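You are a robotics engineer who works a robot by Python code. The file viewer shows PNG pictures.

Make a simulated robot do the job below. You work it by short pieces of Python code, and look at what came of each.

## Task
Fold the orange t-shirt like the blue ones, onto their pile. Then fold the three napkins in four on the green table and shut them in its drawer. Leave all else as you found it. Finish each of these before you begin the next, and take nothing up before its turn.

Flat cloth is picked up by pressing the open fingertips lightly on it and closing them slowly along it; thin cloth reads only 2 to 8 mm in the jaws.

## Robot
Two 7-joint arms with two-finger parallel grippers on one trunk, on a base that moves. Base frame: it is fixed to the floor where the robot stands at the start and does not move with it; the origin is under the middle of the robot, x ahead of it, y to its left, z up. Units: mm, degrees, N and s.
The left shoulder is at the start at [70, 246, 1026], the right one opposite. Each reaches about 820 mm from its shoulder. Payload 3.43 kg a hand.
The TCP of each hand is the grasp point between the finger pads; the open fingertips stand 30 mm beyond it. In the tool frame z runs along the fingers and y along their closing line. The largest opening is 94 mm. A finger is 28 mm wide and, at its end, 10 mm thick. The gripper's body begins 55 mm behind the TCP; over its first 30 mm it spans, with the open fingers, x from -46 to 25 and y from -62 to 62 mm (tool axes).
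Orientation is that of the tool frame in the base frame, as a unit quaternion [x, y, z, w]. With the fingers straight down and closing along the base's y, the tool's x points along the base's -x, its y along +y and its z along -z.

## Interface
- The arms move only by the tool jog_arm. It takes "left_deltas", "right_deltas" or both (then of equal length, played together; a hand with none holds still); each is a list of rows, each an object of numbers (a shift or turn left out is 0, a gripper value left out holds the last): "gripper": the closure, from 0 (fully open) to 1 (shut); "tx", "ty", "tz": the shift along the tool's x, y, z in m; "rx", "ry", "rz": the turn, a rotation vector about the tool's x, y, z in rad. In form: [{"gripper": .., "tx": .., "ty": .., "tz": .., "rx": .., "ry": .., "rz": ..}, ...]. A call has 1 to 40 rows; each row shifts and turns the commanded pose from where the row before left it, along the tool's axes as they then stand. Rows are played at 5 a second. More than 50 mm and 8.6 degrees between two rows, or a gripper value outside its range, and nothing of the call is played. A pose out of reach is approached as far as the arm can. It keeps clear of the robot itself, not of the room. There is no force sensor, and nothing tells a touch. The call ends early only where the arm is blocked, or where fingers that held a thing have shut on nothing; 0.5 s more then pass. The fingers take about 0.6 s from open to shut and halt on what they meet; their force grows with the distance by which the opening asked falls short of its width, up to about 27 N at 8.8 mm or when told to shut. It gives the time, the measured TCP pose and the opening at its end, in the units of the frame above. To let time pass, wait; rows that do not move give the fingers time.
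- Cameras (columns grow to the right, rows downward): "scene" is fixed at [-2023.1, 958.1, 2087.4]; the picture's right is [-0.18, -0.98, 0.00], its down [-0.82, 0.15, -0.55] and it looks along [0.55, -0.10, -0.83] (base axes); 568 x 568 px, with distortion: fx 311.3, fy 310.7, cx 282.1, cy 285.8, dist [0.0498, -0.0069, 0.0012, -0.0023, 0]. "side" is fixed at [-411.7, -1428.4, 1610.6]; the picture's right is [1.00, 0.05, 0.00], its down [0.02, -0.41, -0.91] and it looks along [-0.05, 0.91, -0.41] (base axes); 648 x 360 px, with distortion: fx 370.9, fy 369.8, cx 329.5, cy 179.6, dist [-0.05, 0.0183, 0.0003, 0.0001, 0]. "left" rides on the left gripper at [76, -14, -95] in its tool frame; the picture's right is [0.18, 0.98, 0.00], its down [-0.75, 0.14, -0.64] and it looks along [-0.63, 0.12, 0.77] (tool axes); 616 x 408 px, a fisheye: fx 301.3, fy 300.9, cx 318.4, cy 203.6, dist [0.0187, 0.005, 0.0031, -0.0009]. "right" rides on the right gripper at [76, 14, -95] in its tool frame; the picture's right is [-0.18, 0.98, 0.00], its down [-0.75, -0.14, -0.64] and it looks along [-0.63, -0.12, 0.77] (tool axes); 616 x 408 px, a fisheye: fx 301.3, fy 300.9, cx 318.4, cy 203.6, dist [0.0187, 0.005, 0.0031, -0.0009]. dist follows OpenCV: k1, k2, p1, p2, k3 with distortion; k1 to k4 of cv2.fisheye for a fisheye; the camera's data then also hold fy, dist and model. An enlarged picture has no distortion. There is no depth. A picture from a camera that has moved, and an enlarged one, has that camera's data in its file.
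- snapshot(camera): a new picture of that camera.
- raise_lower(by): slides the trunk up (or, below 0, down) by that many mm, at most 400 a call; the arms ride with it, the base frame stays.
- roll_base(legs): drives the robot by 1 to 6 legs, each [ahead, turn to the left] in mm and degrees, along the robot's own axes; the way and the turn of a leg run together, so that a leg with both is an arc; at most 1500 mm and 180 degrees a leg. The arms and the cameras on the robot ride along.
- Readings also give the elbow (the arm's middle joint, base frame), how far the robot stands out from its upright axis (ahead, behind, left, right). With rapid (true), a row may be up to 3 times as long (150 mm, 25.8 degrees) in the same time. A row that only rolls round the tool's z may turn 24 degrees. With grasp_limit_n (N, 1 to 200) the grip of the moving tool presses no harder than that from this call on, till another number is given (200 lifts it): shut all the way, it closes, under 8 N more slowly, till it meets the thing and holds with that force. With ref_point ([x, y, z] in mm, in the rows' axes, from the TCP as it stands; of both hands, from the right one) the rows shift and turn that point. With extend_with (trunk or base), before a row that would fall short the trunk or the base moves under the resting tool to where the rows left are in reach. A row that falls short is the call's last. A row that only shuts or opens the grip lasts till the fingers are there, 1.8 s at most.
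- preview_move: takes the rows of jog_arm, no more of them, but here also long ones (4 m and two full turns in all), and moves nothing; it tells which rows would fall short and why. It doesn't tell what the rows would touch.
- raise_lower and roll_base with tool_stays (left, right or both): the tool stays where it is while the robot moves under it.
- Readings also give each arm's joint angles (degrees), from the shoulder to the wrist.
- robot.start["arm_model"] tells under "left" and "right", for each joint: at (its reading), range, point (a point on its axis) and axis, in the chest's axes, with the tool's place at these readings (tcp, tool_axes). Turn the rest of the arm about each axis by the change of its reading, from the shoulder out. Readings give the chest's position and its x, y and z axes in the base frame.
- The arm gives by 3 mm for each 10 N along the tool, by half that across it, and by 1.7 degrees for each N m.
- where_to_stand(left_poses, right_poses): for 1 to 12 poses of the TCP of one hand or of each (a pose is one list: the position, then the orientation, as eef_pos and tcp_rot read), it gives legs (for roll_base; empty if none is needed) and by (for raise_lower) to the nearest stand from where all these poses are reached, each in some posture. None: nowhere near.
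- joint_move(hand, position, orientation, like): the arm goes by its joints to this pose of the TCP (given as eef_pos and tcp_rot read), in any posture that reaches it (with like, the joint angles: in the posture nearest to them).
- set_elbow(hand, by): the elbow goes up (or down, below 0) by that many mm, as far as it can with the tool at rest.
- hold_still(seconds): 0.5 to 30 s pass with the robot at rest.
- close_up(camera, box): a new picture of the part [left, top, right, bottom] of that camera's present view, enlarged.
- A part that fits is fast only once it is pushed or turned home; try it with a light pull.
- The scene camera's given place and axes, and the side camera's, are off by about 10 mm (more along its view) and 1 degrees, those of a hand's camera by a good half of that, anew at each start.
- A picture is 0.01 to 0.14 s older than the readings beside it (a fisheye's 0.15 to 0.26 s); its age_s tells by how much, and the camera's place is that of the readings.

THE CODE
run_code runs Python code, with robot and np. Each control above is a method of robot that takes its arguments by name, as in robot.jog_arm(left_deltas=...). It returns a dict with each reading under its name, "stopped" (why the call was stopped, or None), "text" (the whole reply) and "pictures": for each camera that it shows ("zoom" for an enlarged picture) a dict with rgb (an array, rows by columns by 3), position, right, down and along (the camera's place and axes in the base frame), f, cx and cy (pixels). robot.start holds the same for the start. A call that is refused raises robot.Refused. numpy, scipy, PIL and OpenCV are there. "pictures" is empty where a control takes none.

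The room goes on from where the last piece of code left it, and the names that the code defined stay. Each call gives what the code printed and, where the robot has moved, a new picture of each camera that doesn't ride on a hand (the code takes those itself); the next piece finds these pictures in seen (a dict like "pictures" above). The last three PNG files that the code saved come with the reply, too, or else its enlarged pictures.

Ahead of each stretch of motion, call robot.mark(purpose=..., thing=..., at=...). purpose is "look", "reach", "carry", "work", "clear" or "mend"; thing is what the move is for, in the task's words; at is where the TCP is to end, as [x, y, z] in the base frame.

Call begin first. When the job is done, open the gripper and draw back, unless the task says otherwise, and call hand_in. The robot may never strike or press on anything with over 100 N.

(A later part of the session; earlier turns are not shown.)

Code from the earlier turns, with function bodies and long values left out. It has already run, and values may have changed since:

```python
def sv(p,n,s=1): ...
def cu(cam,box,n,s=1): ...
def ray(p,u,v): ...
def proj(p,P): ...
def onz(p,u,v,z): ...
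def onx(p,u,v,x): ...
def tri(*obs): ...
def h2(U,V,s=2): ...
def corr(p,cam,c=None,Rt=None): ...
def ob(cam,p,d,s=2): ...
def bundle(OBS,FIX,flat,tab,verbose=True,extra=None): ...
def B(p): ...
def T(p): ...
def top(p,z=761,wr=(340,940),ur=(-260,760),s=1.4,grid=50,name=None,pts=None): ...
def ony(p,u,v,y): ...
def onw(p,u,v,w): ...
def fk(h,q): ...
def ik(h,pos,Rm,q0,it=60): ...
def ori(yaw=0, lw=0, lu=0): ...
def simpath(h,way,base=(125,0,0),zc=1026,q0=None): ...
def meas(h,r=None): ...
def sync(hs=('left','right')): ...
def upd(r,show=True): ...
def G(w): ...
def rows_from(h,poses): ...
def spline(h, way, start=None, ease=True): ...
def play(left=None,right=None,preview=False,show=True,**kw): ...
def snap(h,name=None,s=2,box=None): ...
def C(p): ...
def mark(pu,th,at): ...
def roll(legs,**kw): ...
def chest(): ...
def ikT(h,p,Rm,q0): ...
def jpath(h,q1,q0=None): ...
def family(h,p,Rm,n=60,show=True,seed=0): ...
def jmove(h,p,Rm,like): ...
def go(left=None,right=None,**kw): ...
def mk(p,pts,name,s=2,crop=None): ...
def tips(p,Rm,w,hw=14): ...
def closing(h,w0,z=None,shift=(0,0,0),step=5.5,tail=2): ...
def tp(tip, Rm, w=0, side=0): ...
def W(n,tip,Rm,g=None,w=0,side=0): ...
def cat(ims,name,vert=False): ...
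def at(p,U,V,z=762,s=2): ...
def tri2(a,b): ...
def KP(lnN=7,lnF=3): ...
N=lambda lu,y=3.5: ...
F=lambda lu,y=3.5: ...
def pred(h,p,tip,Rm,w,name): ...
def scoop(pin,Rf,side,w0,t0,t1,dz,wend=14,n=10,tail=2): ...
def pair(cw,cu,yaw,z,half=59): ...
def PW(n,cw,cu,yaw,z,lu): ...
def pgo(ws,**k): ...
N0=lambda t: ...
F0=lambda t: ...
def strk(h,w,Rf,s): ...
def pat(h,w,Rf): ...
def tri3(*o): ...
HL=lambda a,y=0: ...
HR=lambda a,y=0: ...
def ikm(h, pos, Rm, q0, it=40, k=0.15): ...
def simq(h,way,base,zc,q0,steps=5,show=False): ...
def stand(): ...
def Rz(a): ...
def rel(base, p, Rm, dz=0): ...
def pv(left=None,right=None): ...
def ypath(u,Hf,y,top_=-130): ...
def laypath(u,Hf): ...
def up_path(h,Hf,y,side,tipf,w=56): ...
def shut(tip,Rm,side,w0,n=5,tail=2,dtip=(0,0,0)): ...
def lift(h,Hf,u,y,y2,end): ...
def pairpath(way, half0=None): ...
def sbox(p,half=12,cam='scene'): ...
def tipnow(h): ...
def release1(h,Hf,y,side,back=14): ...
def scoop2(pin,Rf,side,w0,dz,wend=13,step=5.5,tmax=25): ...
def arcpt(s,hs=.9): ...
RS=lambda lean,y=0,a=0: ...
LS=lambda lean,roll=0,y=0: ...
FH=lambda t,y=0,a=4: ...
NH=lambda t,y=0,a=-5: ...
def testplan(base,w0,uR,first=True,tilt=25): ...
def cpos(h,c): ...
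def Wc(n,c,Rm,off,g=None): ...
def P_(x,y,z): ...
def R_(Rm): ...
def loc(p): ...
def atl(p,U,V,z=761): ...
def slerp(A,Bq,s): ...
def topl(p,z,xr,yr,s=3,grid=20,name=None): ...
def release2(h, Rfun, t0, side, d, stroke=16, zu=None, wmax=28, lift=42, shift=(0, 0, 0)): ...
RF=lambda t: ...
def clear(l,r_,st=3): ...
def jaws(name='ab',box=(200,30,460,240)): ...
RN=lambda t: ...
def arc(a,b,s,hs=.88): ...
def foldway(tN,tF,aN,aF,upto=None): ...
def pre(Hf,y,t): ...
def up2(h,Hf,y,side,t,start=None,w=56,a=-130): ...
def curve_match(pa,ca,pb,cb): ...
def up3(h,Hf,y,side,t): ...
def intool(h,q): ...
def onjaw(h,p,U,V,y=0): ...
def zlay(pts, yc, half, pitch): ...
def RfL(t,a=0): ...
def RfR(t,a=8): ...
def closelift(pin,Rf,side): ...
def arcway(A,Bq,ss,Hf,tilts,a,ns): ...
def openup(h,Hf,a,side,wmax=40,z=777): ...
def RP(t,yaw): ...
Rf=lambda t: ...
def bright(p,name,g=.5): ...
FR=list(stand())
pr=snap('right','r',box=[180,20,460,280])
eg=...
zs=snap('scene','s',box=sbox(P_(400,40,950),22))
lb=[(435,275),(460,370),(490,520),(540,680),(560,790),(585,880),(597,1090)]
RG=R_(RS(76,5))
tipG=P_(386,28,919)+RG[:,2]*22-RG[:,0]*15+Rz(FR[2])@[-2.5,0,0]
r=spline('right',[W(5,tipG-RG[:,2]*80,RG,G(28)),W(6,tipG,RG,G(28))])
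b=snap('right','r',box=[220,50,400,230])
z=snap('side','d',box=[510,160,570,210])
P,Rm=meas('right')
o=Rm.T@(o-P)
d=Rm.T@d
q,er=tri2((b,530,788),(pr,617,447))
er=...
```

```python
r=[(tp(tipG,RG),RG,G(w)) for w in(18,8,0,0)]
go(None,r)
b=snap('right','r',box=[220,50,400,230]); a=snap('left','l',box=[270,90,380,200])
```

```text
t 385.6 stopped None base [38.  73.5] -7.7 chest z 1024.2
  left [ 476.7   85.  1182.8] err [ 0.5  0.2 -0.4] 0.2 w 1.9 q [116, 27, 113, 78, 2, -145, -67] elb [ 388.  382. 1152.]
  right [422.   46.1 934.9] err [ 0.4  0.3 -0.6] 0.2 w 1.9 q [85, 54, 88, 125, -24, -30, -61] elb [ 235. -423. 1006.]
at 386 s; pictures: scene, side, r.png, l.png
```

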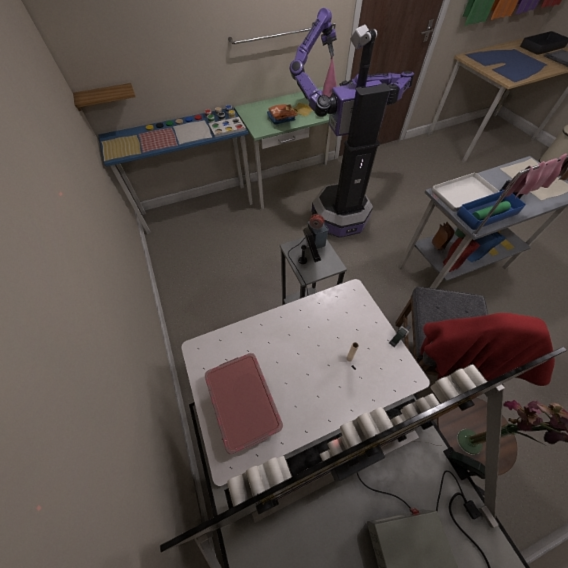

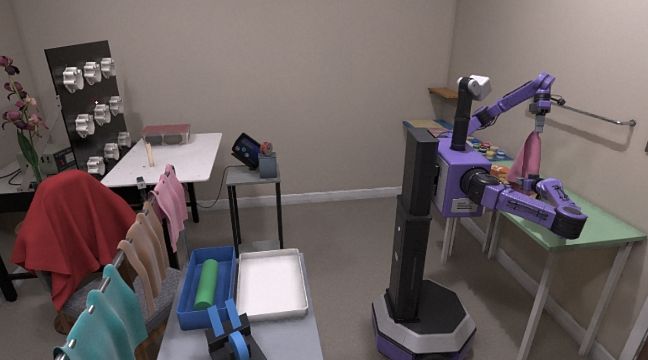

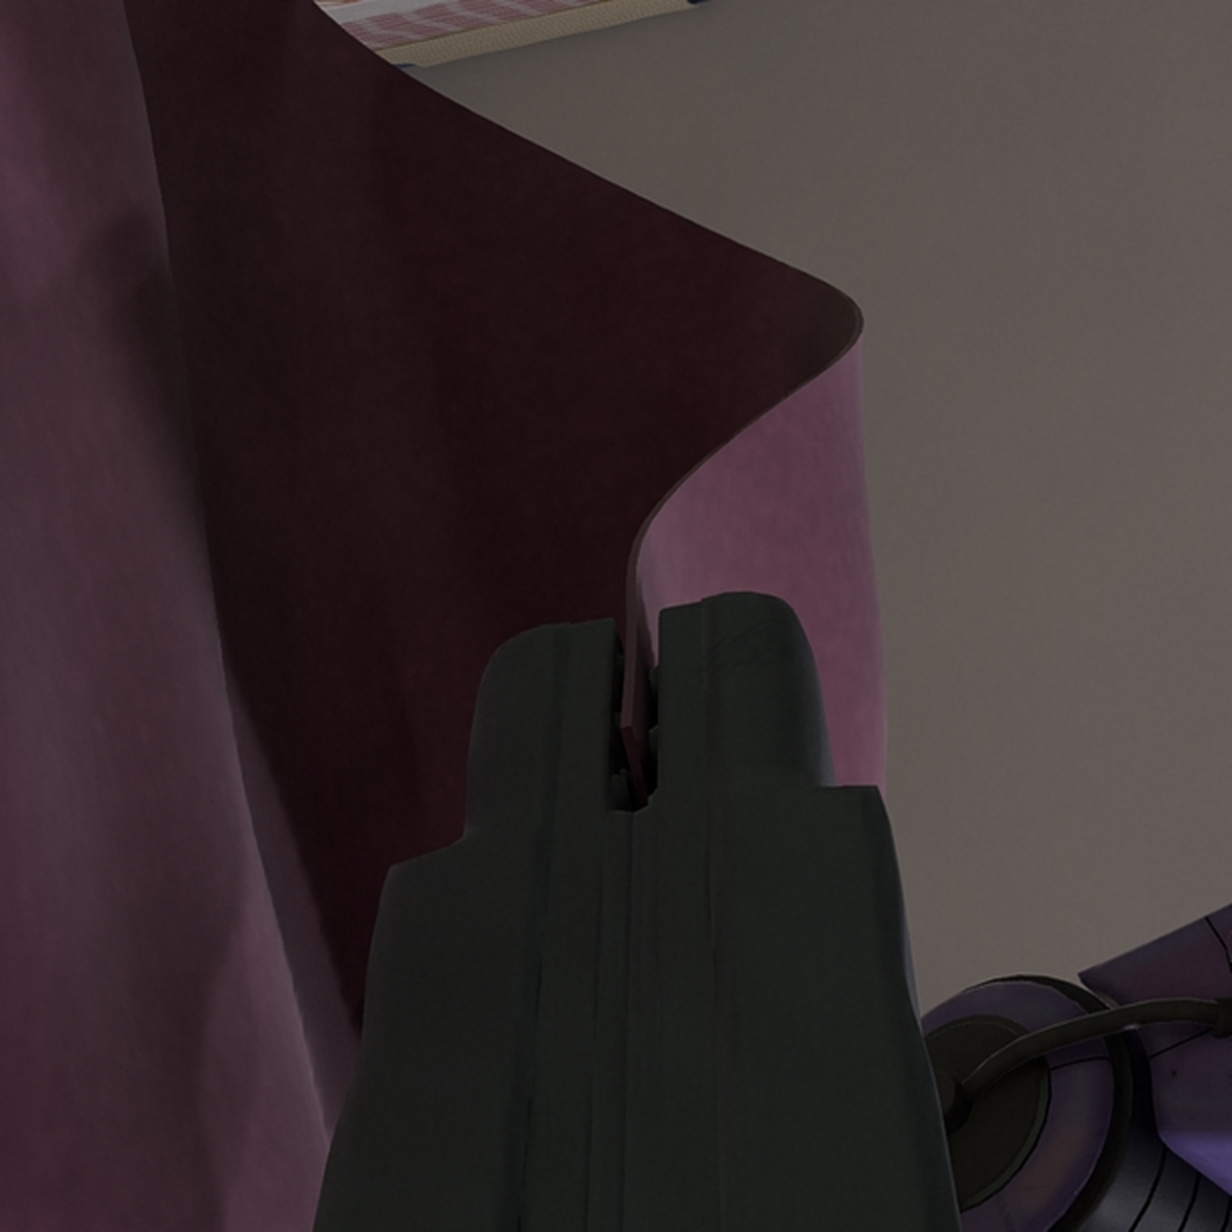

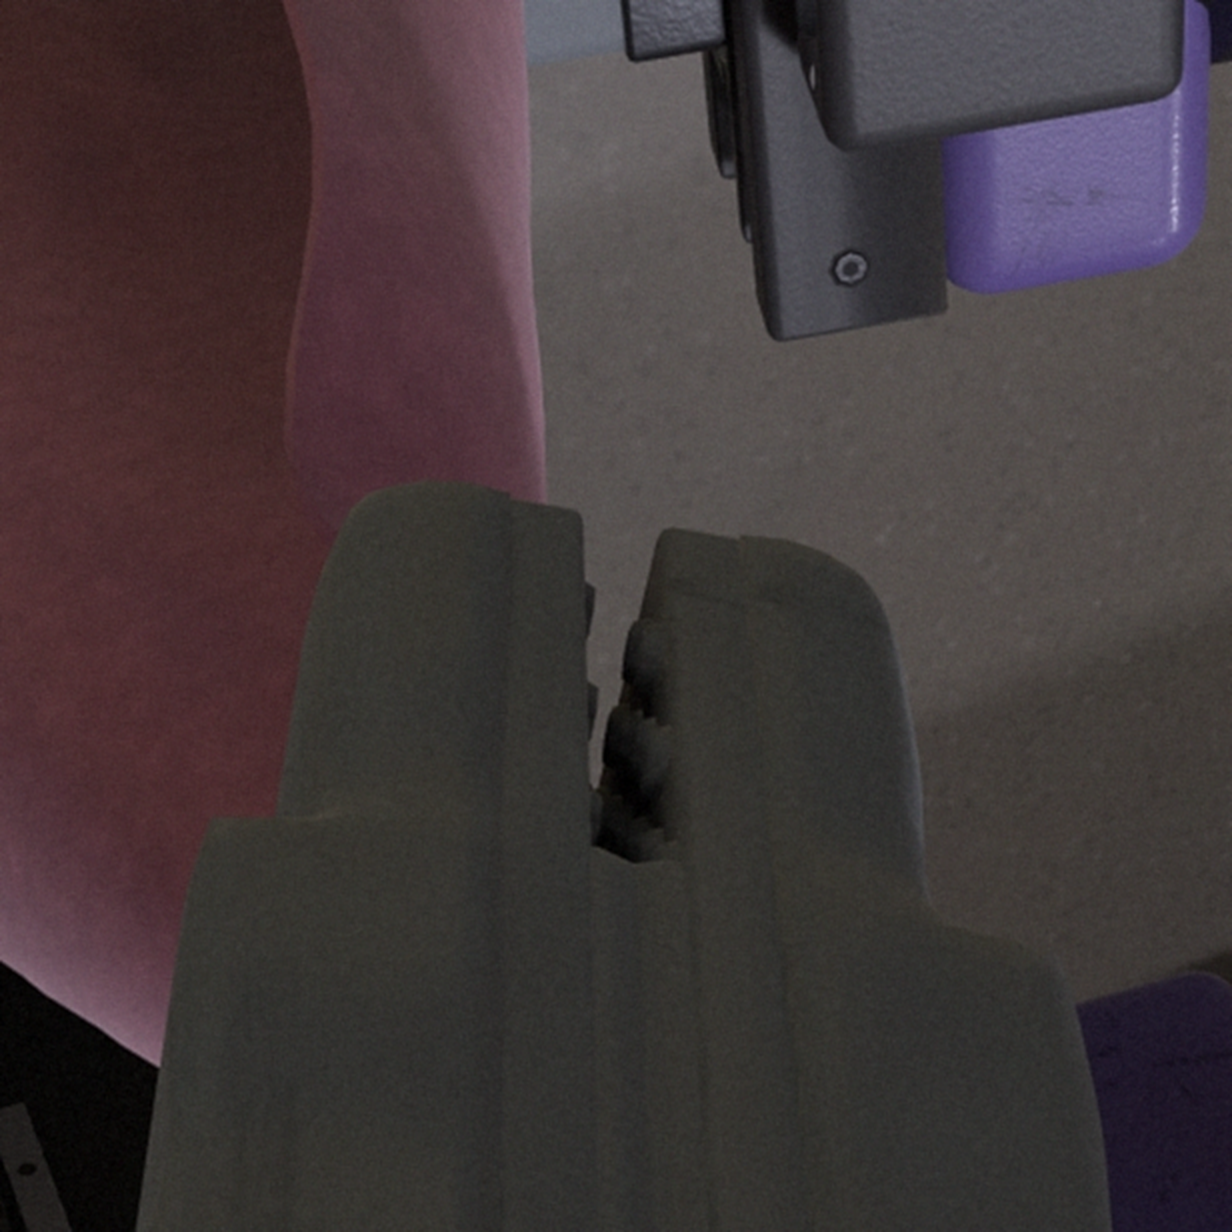

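```python
print(onjaw('right',b,627,727))
cL=np.array([-2,0,14.]); cR=np.array([15,0,7.])
print(loc(cpos('left',cL)),loc(cpos('right',cR)))
l=spline('left',[Wc(6,P_(418,72,1172),R_(Rz(-65)@HL(-20)),cL),Wc(6,P_(402,82,1168),R_(Rz(-25)@HL(-20)),cL),Wc(5,P_(390,87,1132),R_(HL(-18)),cL),Wc(6,P_(386,88,1064),R_(HL(-16)),cL)])
r=spline('right',[Wc(6,P_(383,-40,955),R_(RS(58,3)),cR),Wc(6,P_(384,-125,1028),R_(RS(33,0,-8)),cR),Wc(5,P_(386,-164,1085),R_(RS(10,0,-14)),cR),Wc(6,P_(386,-172,1064),R_(HR(-16)),cR)])
print([round(np.linalg.norm(a_[0]+a_[1]@cL-b_[0]-b_[1]@cR)) for a_,b_ in zip(l,r)])
play(l,r,preview=True)
```

```text
[17.1  0.   6.3]
[ 429.5   65.8 1170. ] [383.6  27.  919.2]
[257, 255, 252, 250, 248, 247, 246, 245, 245, 246, 248, 251, 251, 251, 252, 254, 255, 256, 257, 258, 259, 260, 260]
left_deltas 23 rows, max 14.1 6.7
right_deltas 23 rows, max 19.2 4.7
every row is in reach
at 386 s; pictures: scene, side
```

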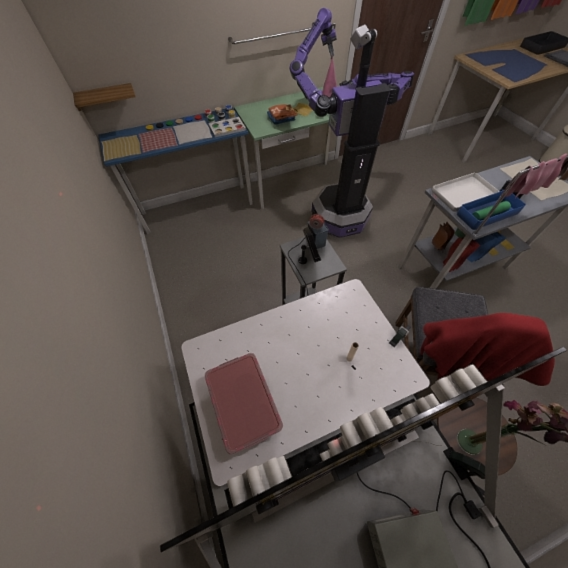

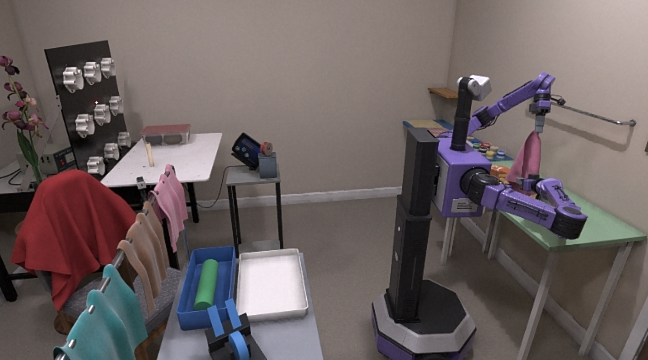

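```python
cR=np.array([16.5,0,6.5])
mark('work','pink napkin',r[-1][0])
play(l,r)
pl=snap('left','l'); pr=snap('right','r'); z=snap('side','d',box=[490,135,600,245]); zs=snap('scene')
```

```text
t 391.2 stopped None base [38.  73.5] -7.7 chest z 1024.4
  left [ 430.   111.7 1076.7] err [ 1.2  0.2 -0.8] 0.2 w 1.9 q [140, 39, 82, 115, -25, -111, 21] elb [ 317.  445. 1208.]
  right [ 397.4 -133.6 1071. ] err [-0.2 -0.   0.3] 0.4 w 1.9 q [150, 50, 70, 121, -24, -109, 12] elb [ 159. -399. 1197.]
at 392 s; pictures: scene, side, l.png, r.png, d.png
```

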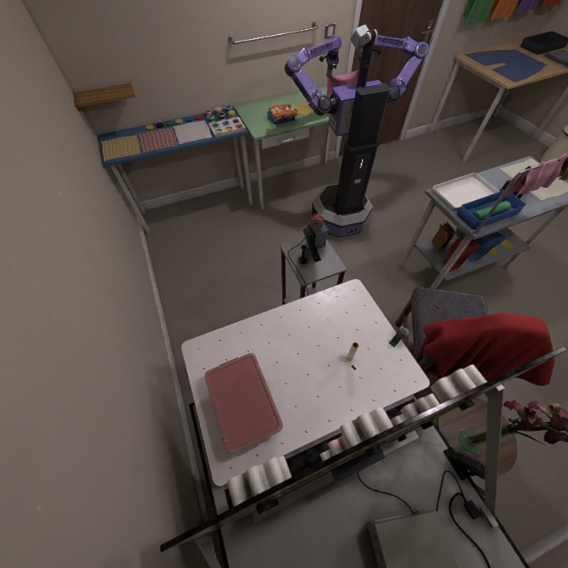

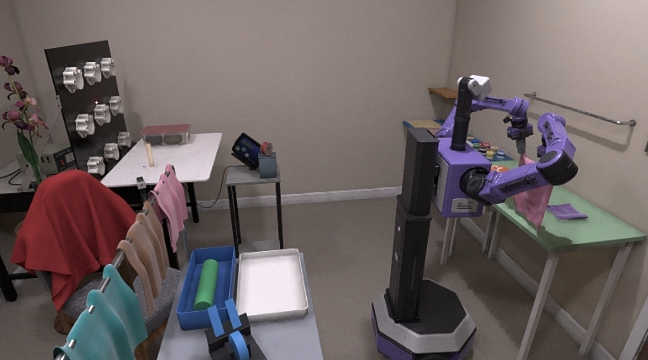

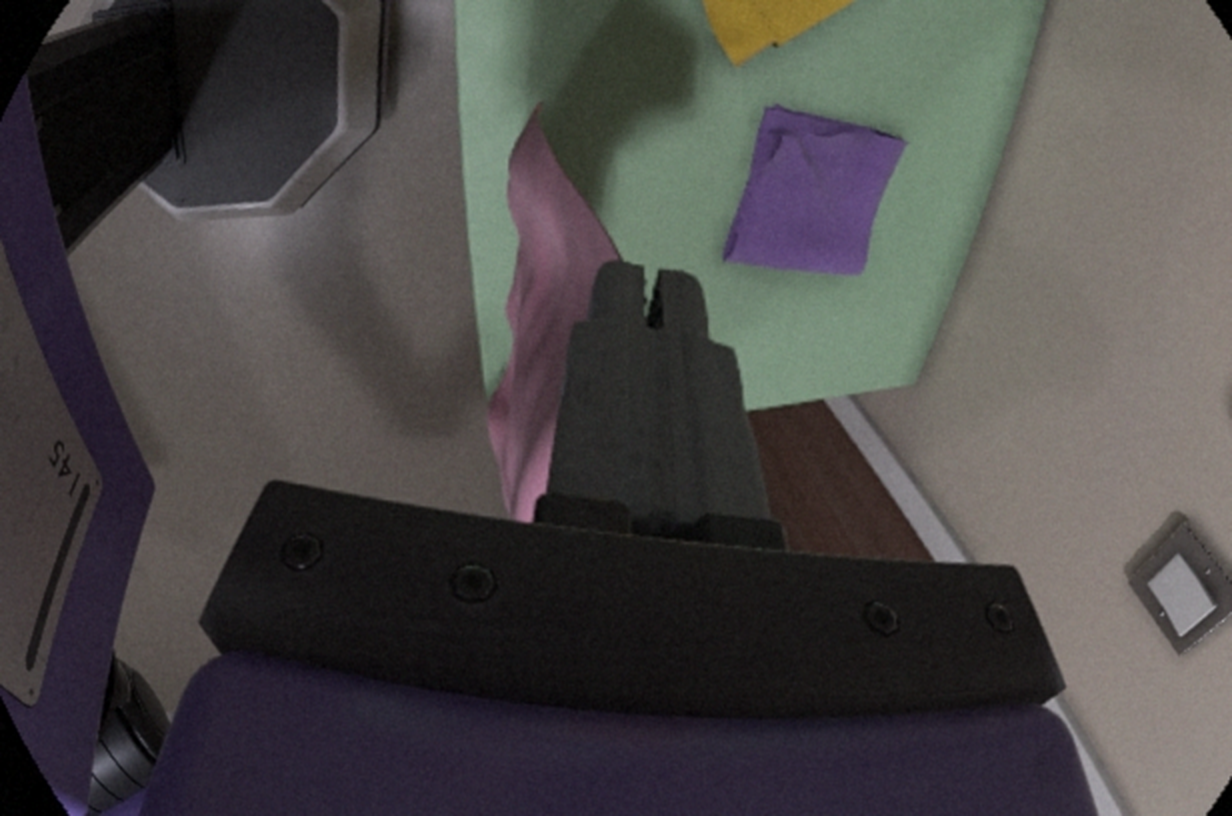

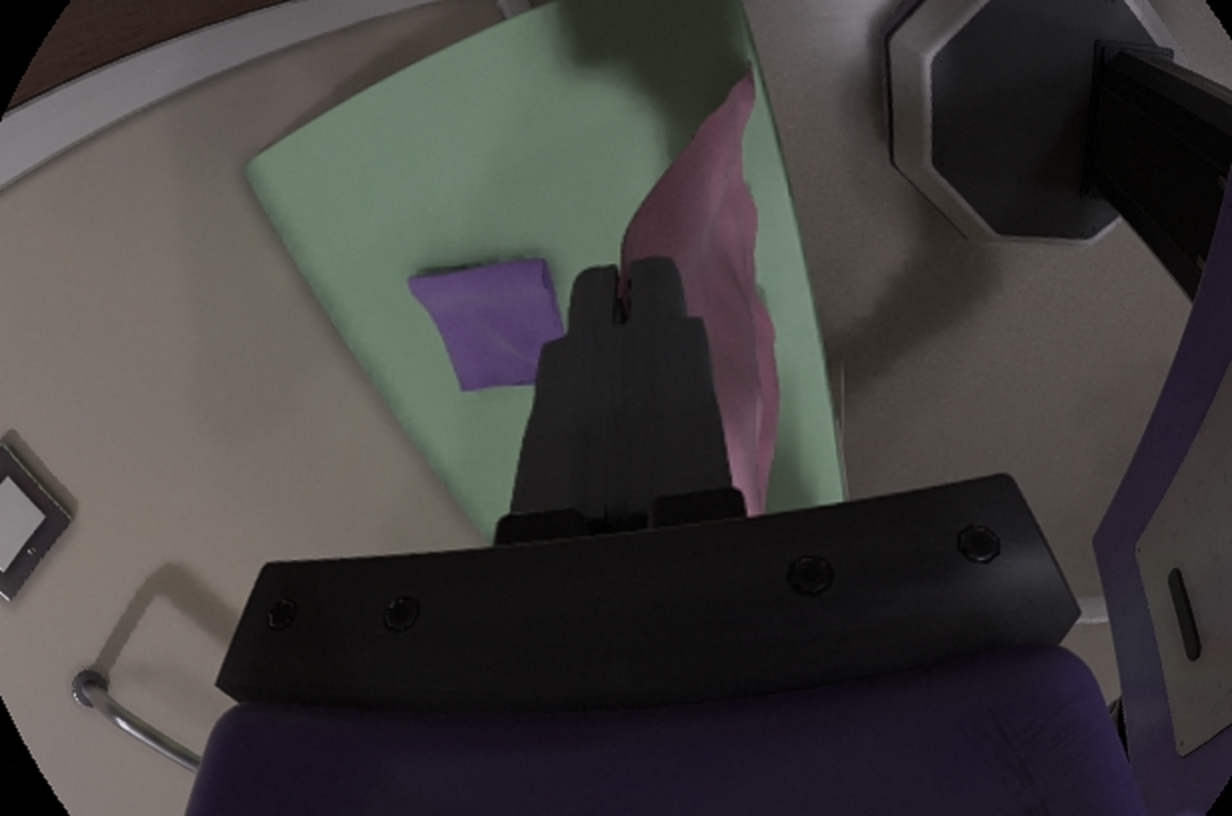

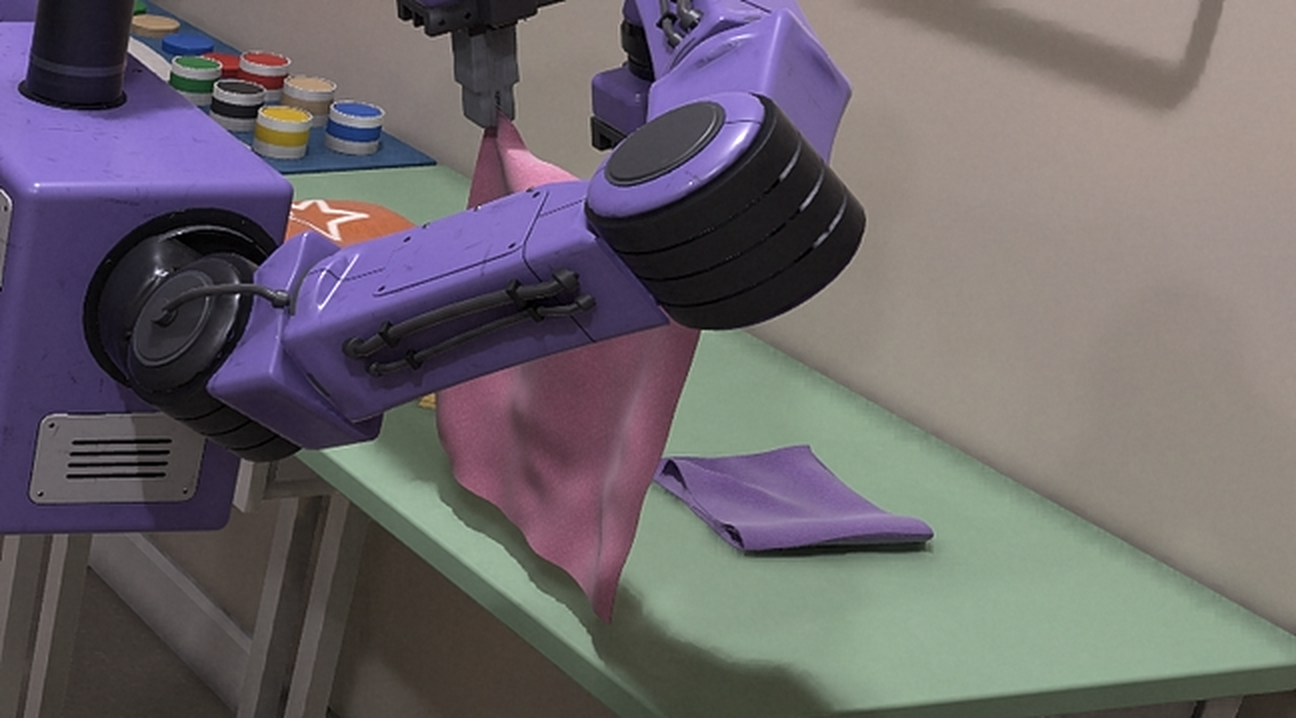

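```python
q,er=tri2((pr,749,70),(z,609,623)); print(loc(q),er,q)
print([atl(pl,541,101,zz) for zz in(785,795,805)])
print('yellow corner',at(pl,736,65,770).round(0),'purple',at(pl,766,108,764).round(0),at(pl,724,261,764).round(0))
zs=snap('scene','s',box=[315,55,375,115])
```

```text
[ 392.3 -167.9  788.7] [0.6, 0.6] [ 404.3 -145.5  788.7]
[array([404.5,  85.1, 785. ]), array([402.9,  87.2, 795. ]), array([401.3,  89.3, 805. ])]
yellow corner [585. 127. 770.] purple [617.  95. 764.] [601. -35. 764.]
at 392 s; pictures: s.png
```

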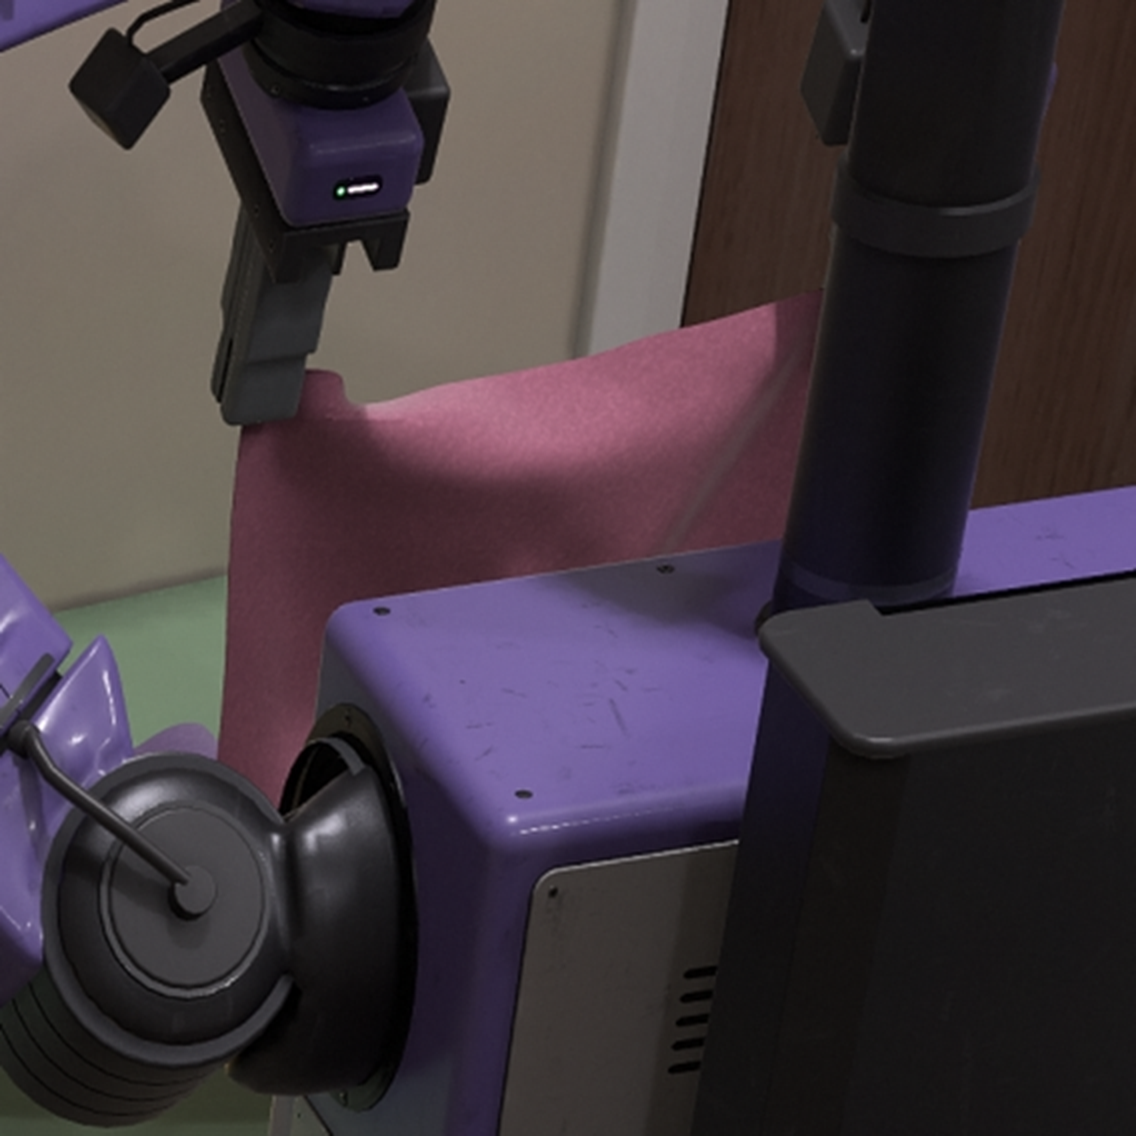

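```python
l,r=zlay([(3,401,1033),(3,444,1005),(4,506,945),(4,554,897),(2,531,891),(4,476,873)],-42,132.5,[-16,-14,-12,-12,-14,-18])
mark('work','pink napkin',l[-1][0])
go(l,r)
z=snap('side','d',box=[500,180,590,260]); pl=snap('left','l'); pr=snap('right','r')
```

```text
t 396.9 stopped None base [38.  73.5] -7.7 chest z 1023.8
  left [518.3 102.2 886.3] err [ 0.4  0.3 -0. ] 0.2 w 1.9 q [113, 38, 74, 116, -65, -91, 14] elb [ 383.  434. 1112.]
  right [ 486.9 -146.4  879.1] err [ 0.3  0.2 -0.1] 0.3 w 1.9 q [122, 49, 63, 121, -67, -84, 6] elb [ 233. -403. 1123.]
at 397 s; pictures: scene, side, d.png, l.png, r.png
```

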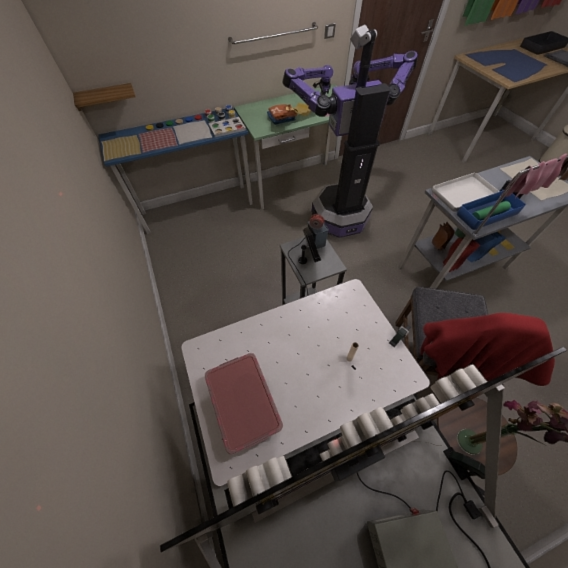

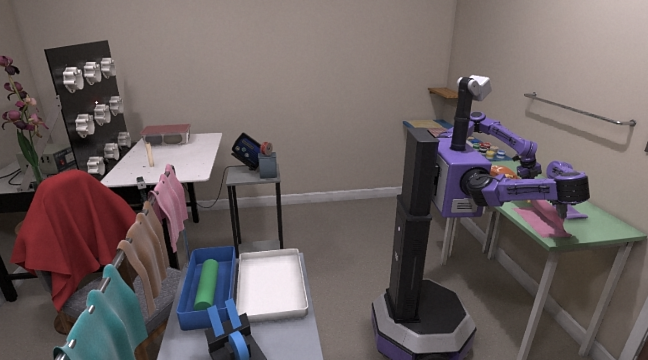

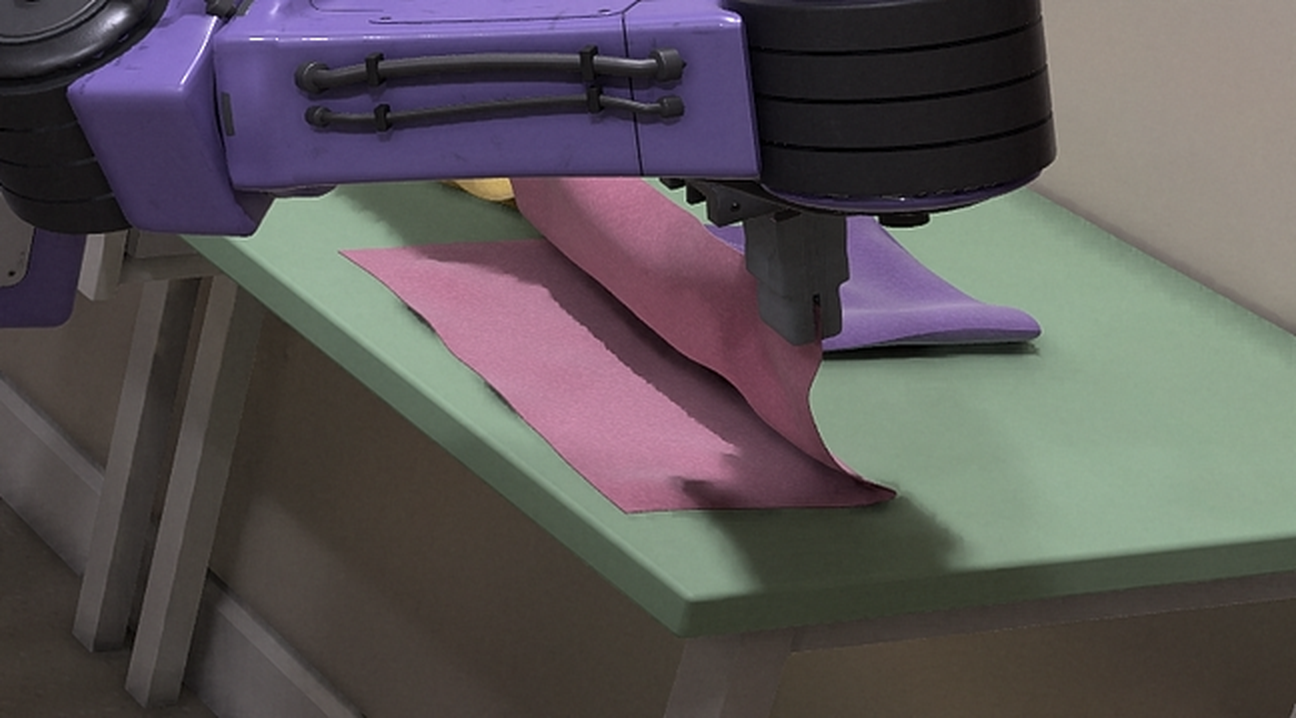

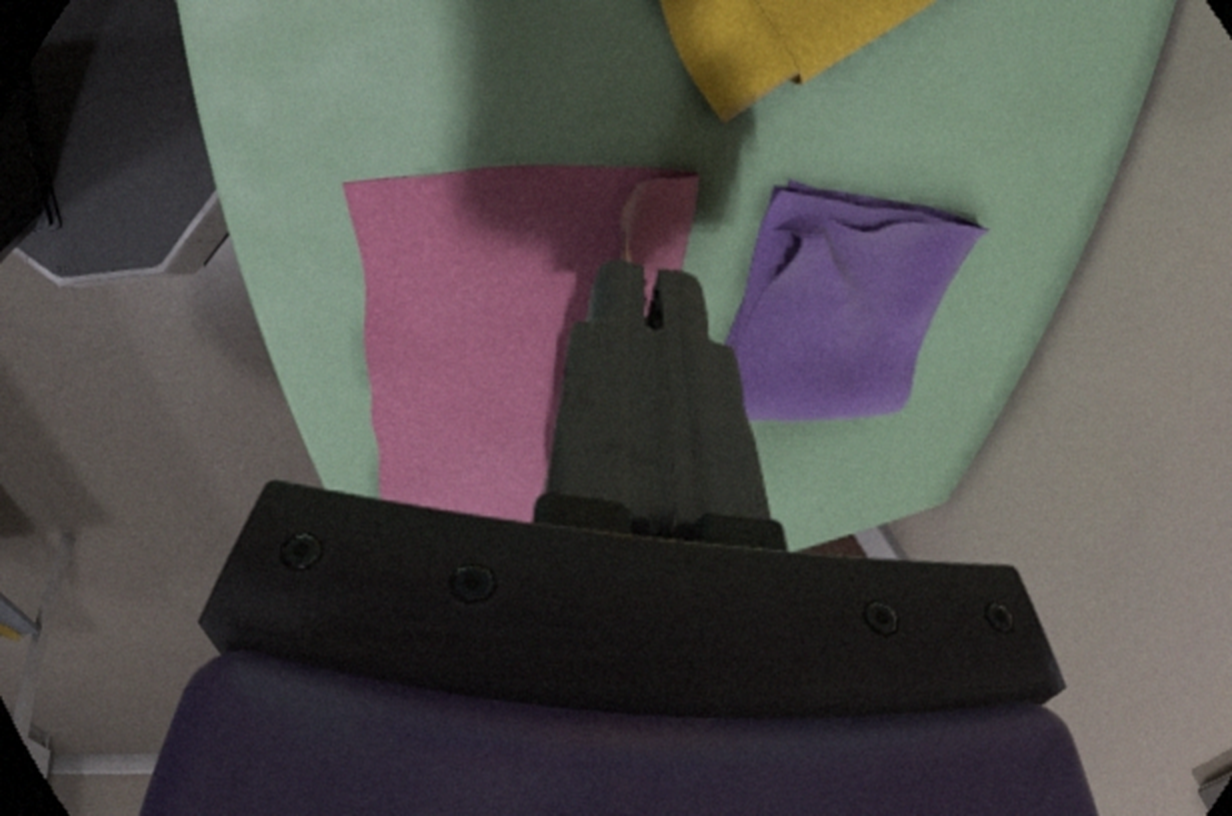

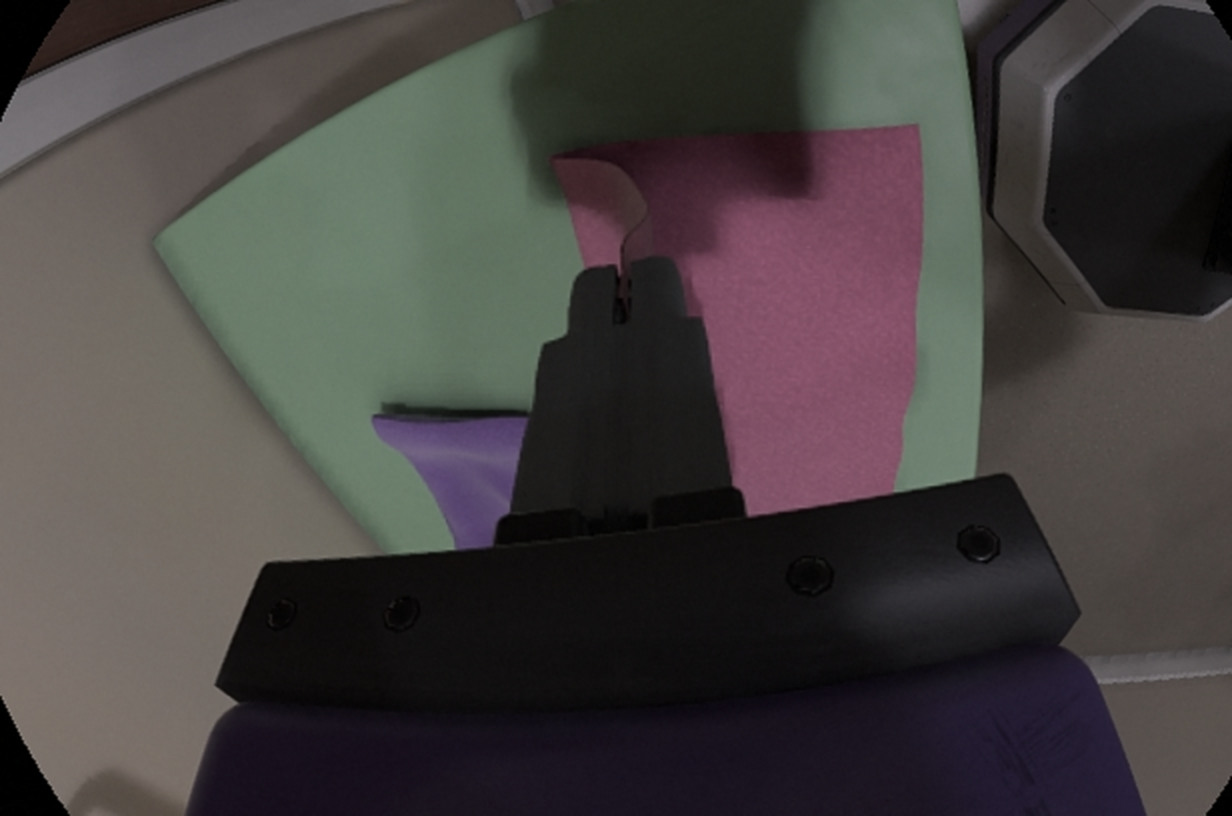

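```python
print(atl(pl,344,183),atl(pl,698,176,766),atl(pr,919,124),atl(pr,551,157,766))
print([atl(pl,*x) for x in((362,255),(368,380),(380,495))],[atl(pr,*x) for x in((922,240),(914,380),(895,488))])
print(loc(tipnow('left')),loc(tipnow('right')))
a=snap('left','l',box=[270,60,380,170])
```

```text
[402.7  90.  761. ] [533.8  99.7 766. ] [ 409.8 -177.2  761. ] [ 542.2 -174.   766. ]
[array([408.3,  61.1, 761. ]), array([406.7,   1.5, 761. ]), array([404.9, -73.4, 761. ])] [array([ 407.6, -134. ,  761. ]), array([405.7, -69. , 761. ]), array([407.1,   0.4, 761. ])]
[480.9  92.5 857.8] [ 483.3 -158.   850.7]
at 397 s; pictures: l.png
```

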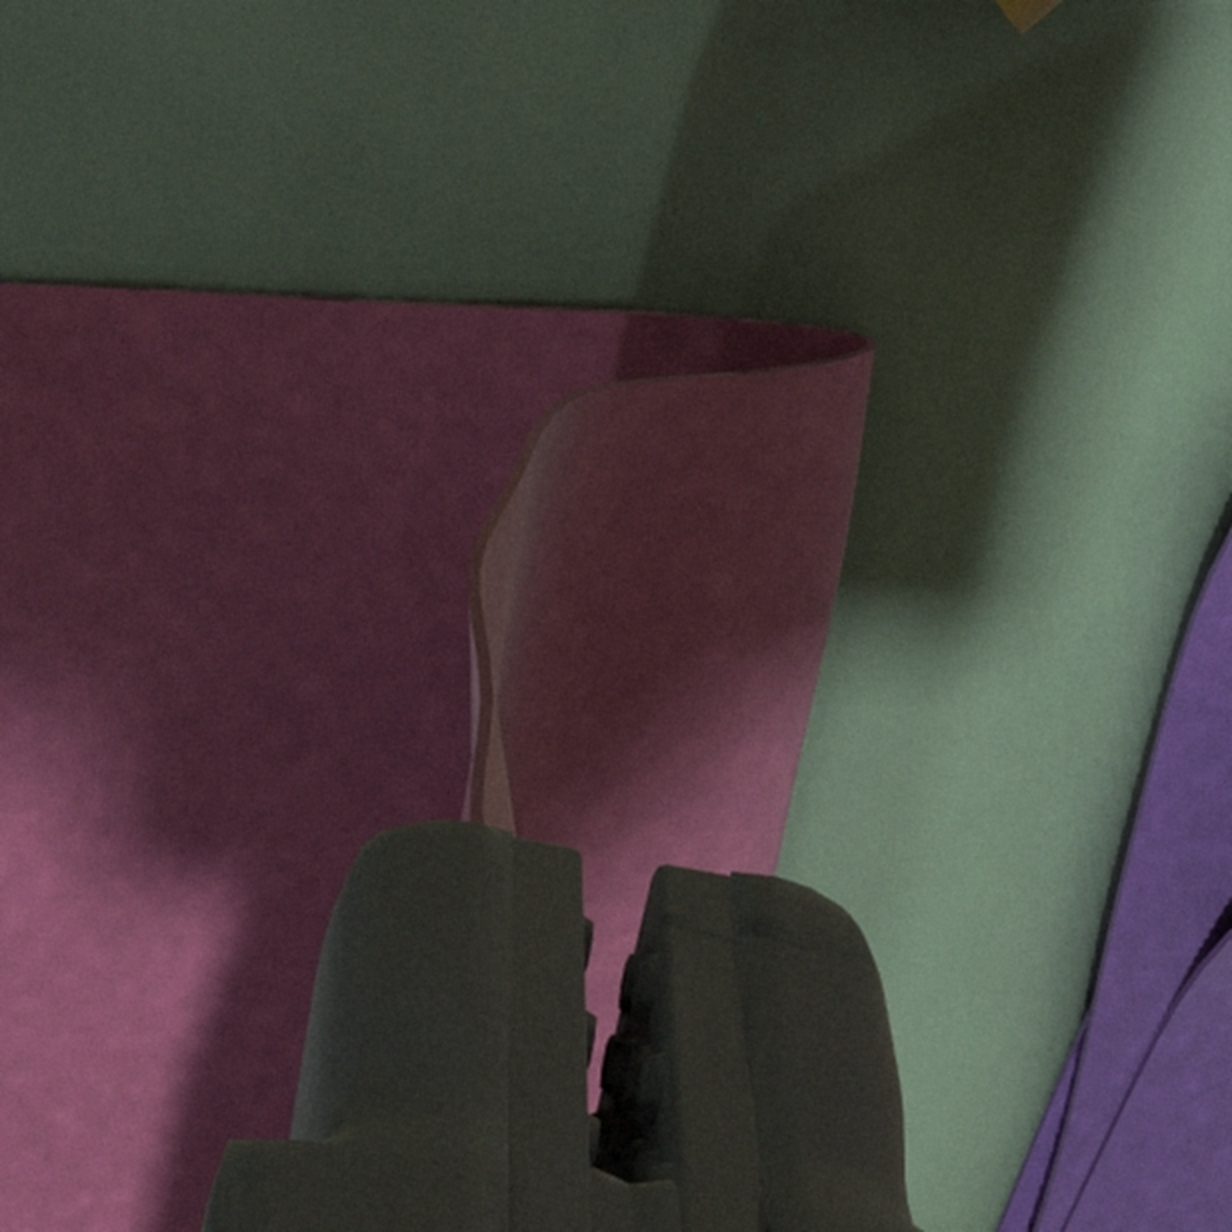

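```python
yl,yr=93,-159.5
l=spline('left',[W(3,P_(468,yl,823),R_(HL(-23))),W(3,P_(452,yl,792),R_(HL(-28))),W(4,P_(441,yl,773),R_(HL(-30)))])
r=spline('right',[W(3,P_(472,yr,819),R_(HR(-23))),W(3,P_(457,yr,790),R_(HR(-28))),W(4,P_(446,yr,771),R_(HR(-30)))])
mark('work','pink napkin',l[-1][0])
go(l,r)
z=snap('side','d',box=[510,200,580,250]); pl=snap('left','l'); pr=snap('right','r')
```

```text
t 399.6 stopped None base [38.  73.5] -7.7 chest z 1023.2
  left [473.8 108.  799. ] err [ 1.1 -0.6  0. ] 0.1 w 1.9 q [106, 39, 65, 132, -97, -87, 35] elb [ 393.  437. 1076.]
  right [ 443.8 -142.4  796.7] err [ 0.  -0.1 -0.3] 0.2 w 1.9 q [114, 52, 54, 137, -102, -79, 26] elb [ 231. -417. 1086.]
at 400 s; pictures: scene, side, d.png, l.png, r.png
```

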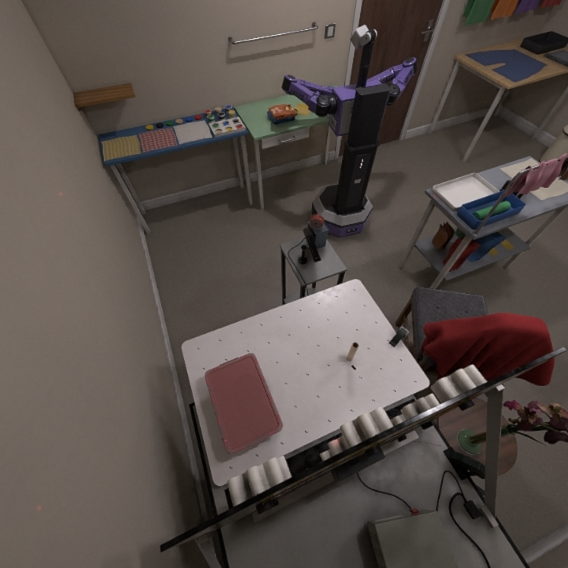

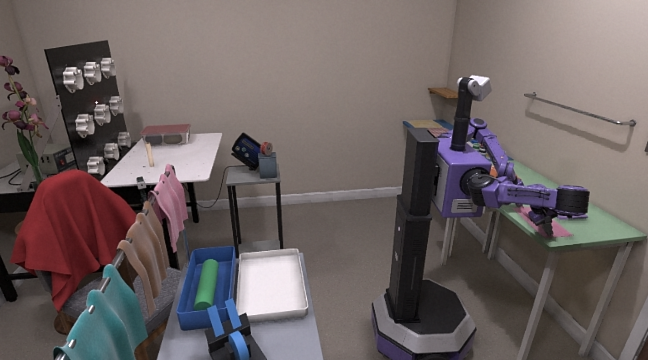

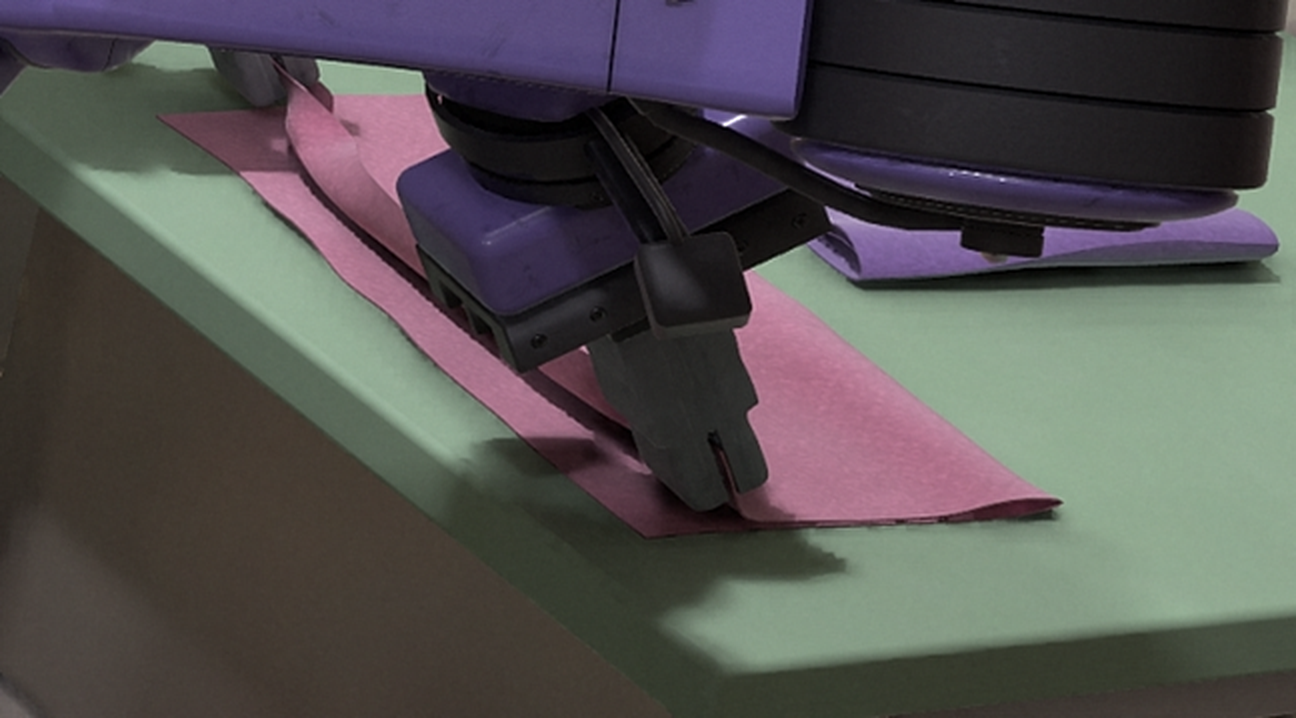

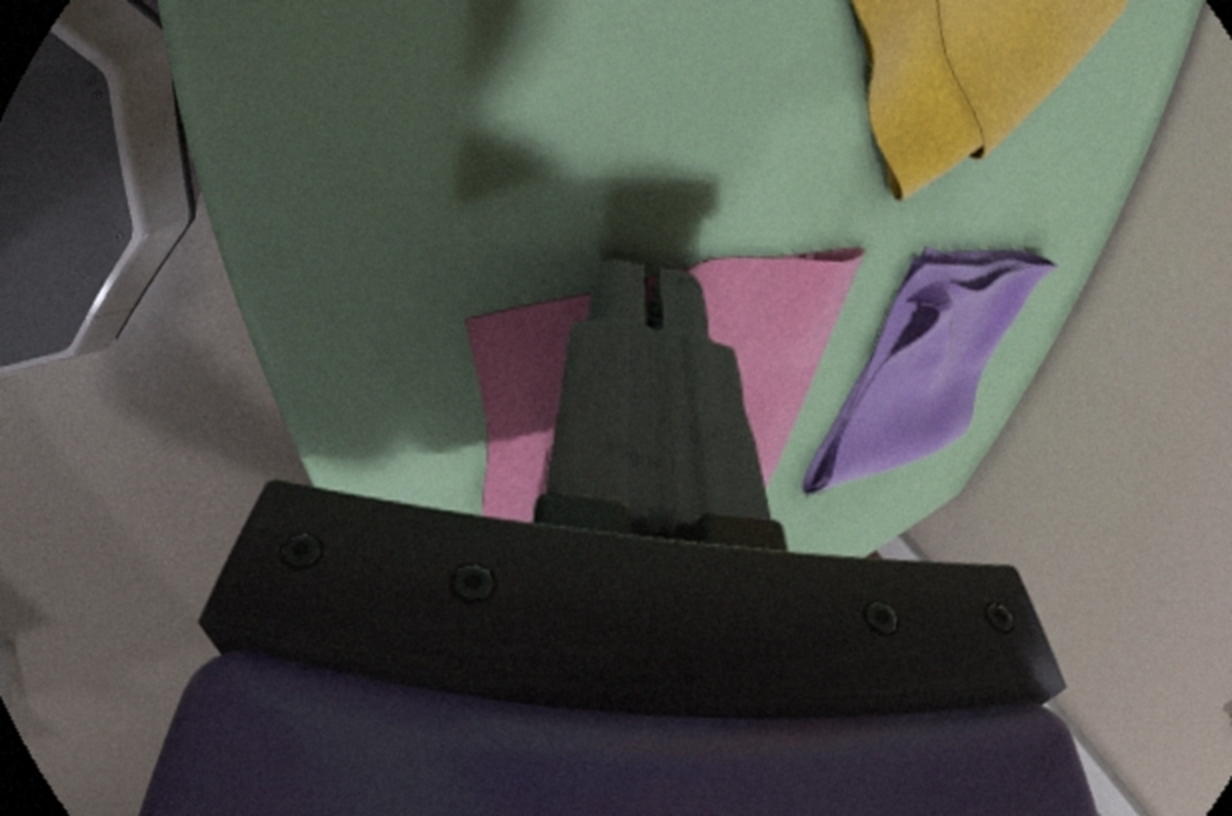

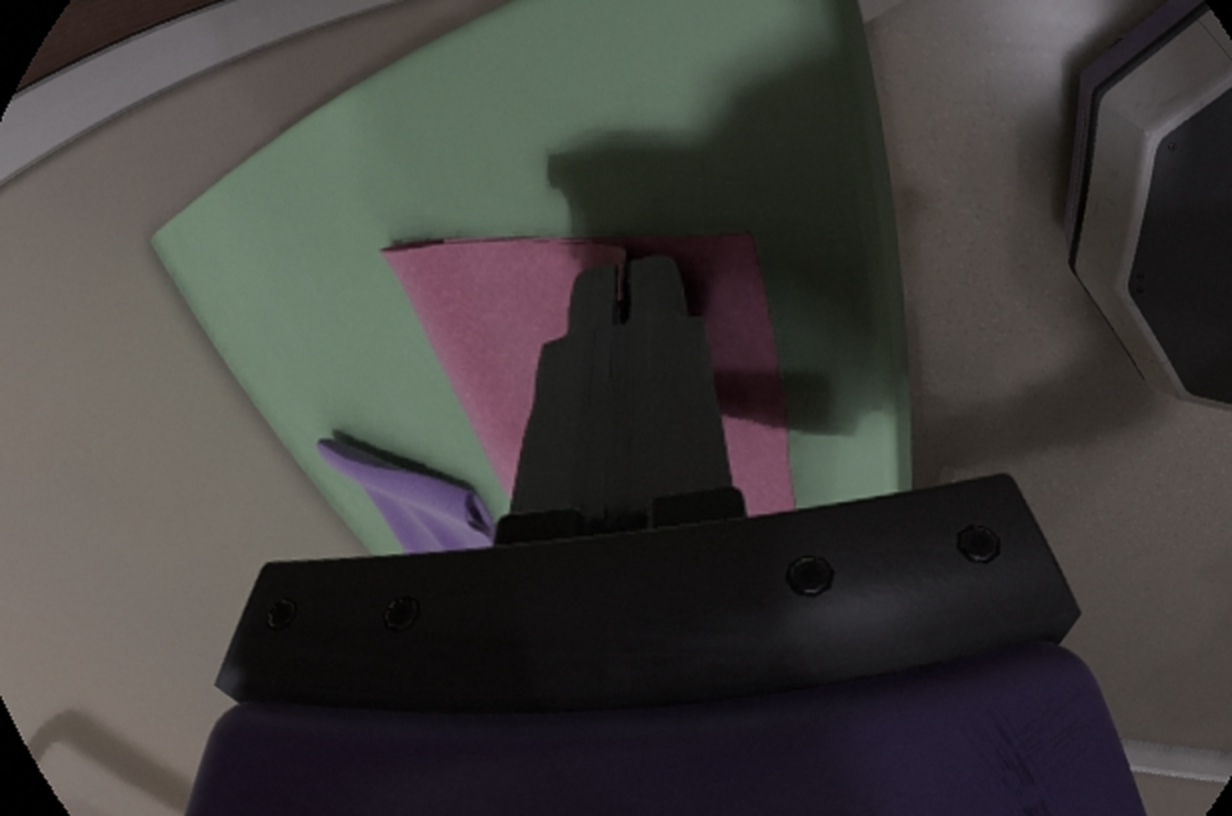

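```python
print(atl(pl,467,318),atl(pl,863,250,766),atl(pr,752,234),loc(tri2((pr,382,250),(z,1061,503))[0]),loc(tri2((pr,752,234),(z,645,537))[0]))
```

```text
[402.6  91.  761. ] [528.8 104.3 766. ] [ 418.  -178.3  761. ] [ 551.4 -169.5  764.6] [ 418.7 -177.8  759.8]
at 400 s; pictures: none, as the robot has not moved
```

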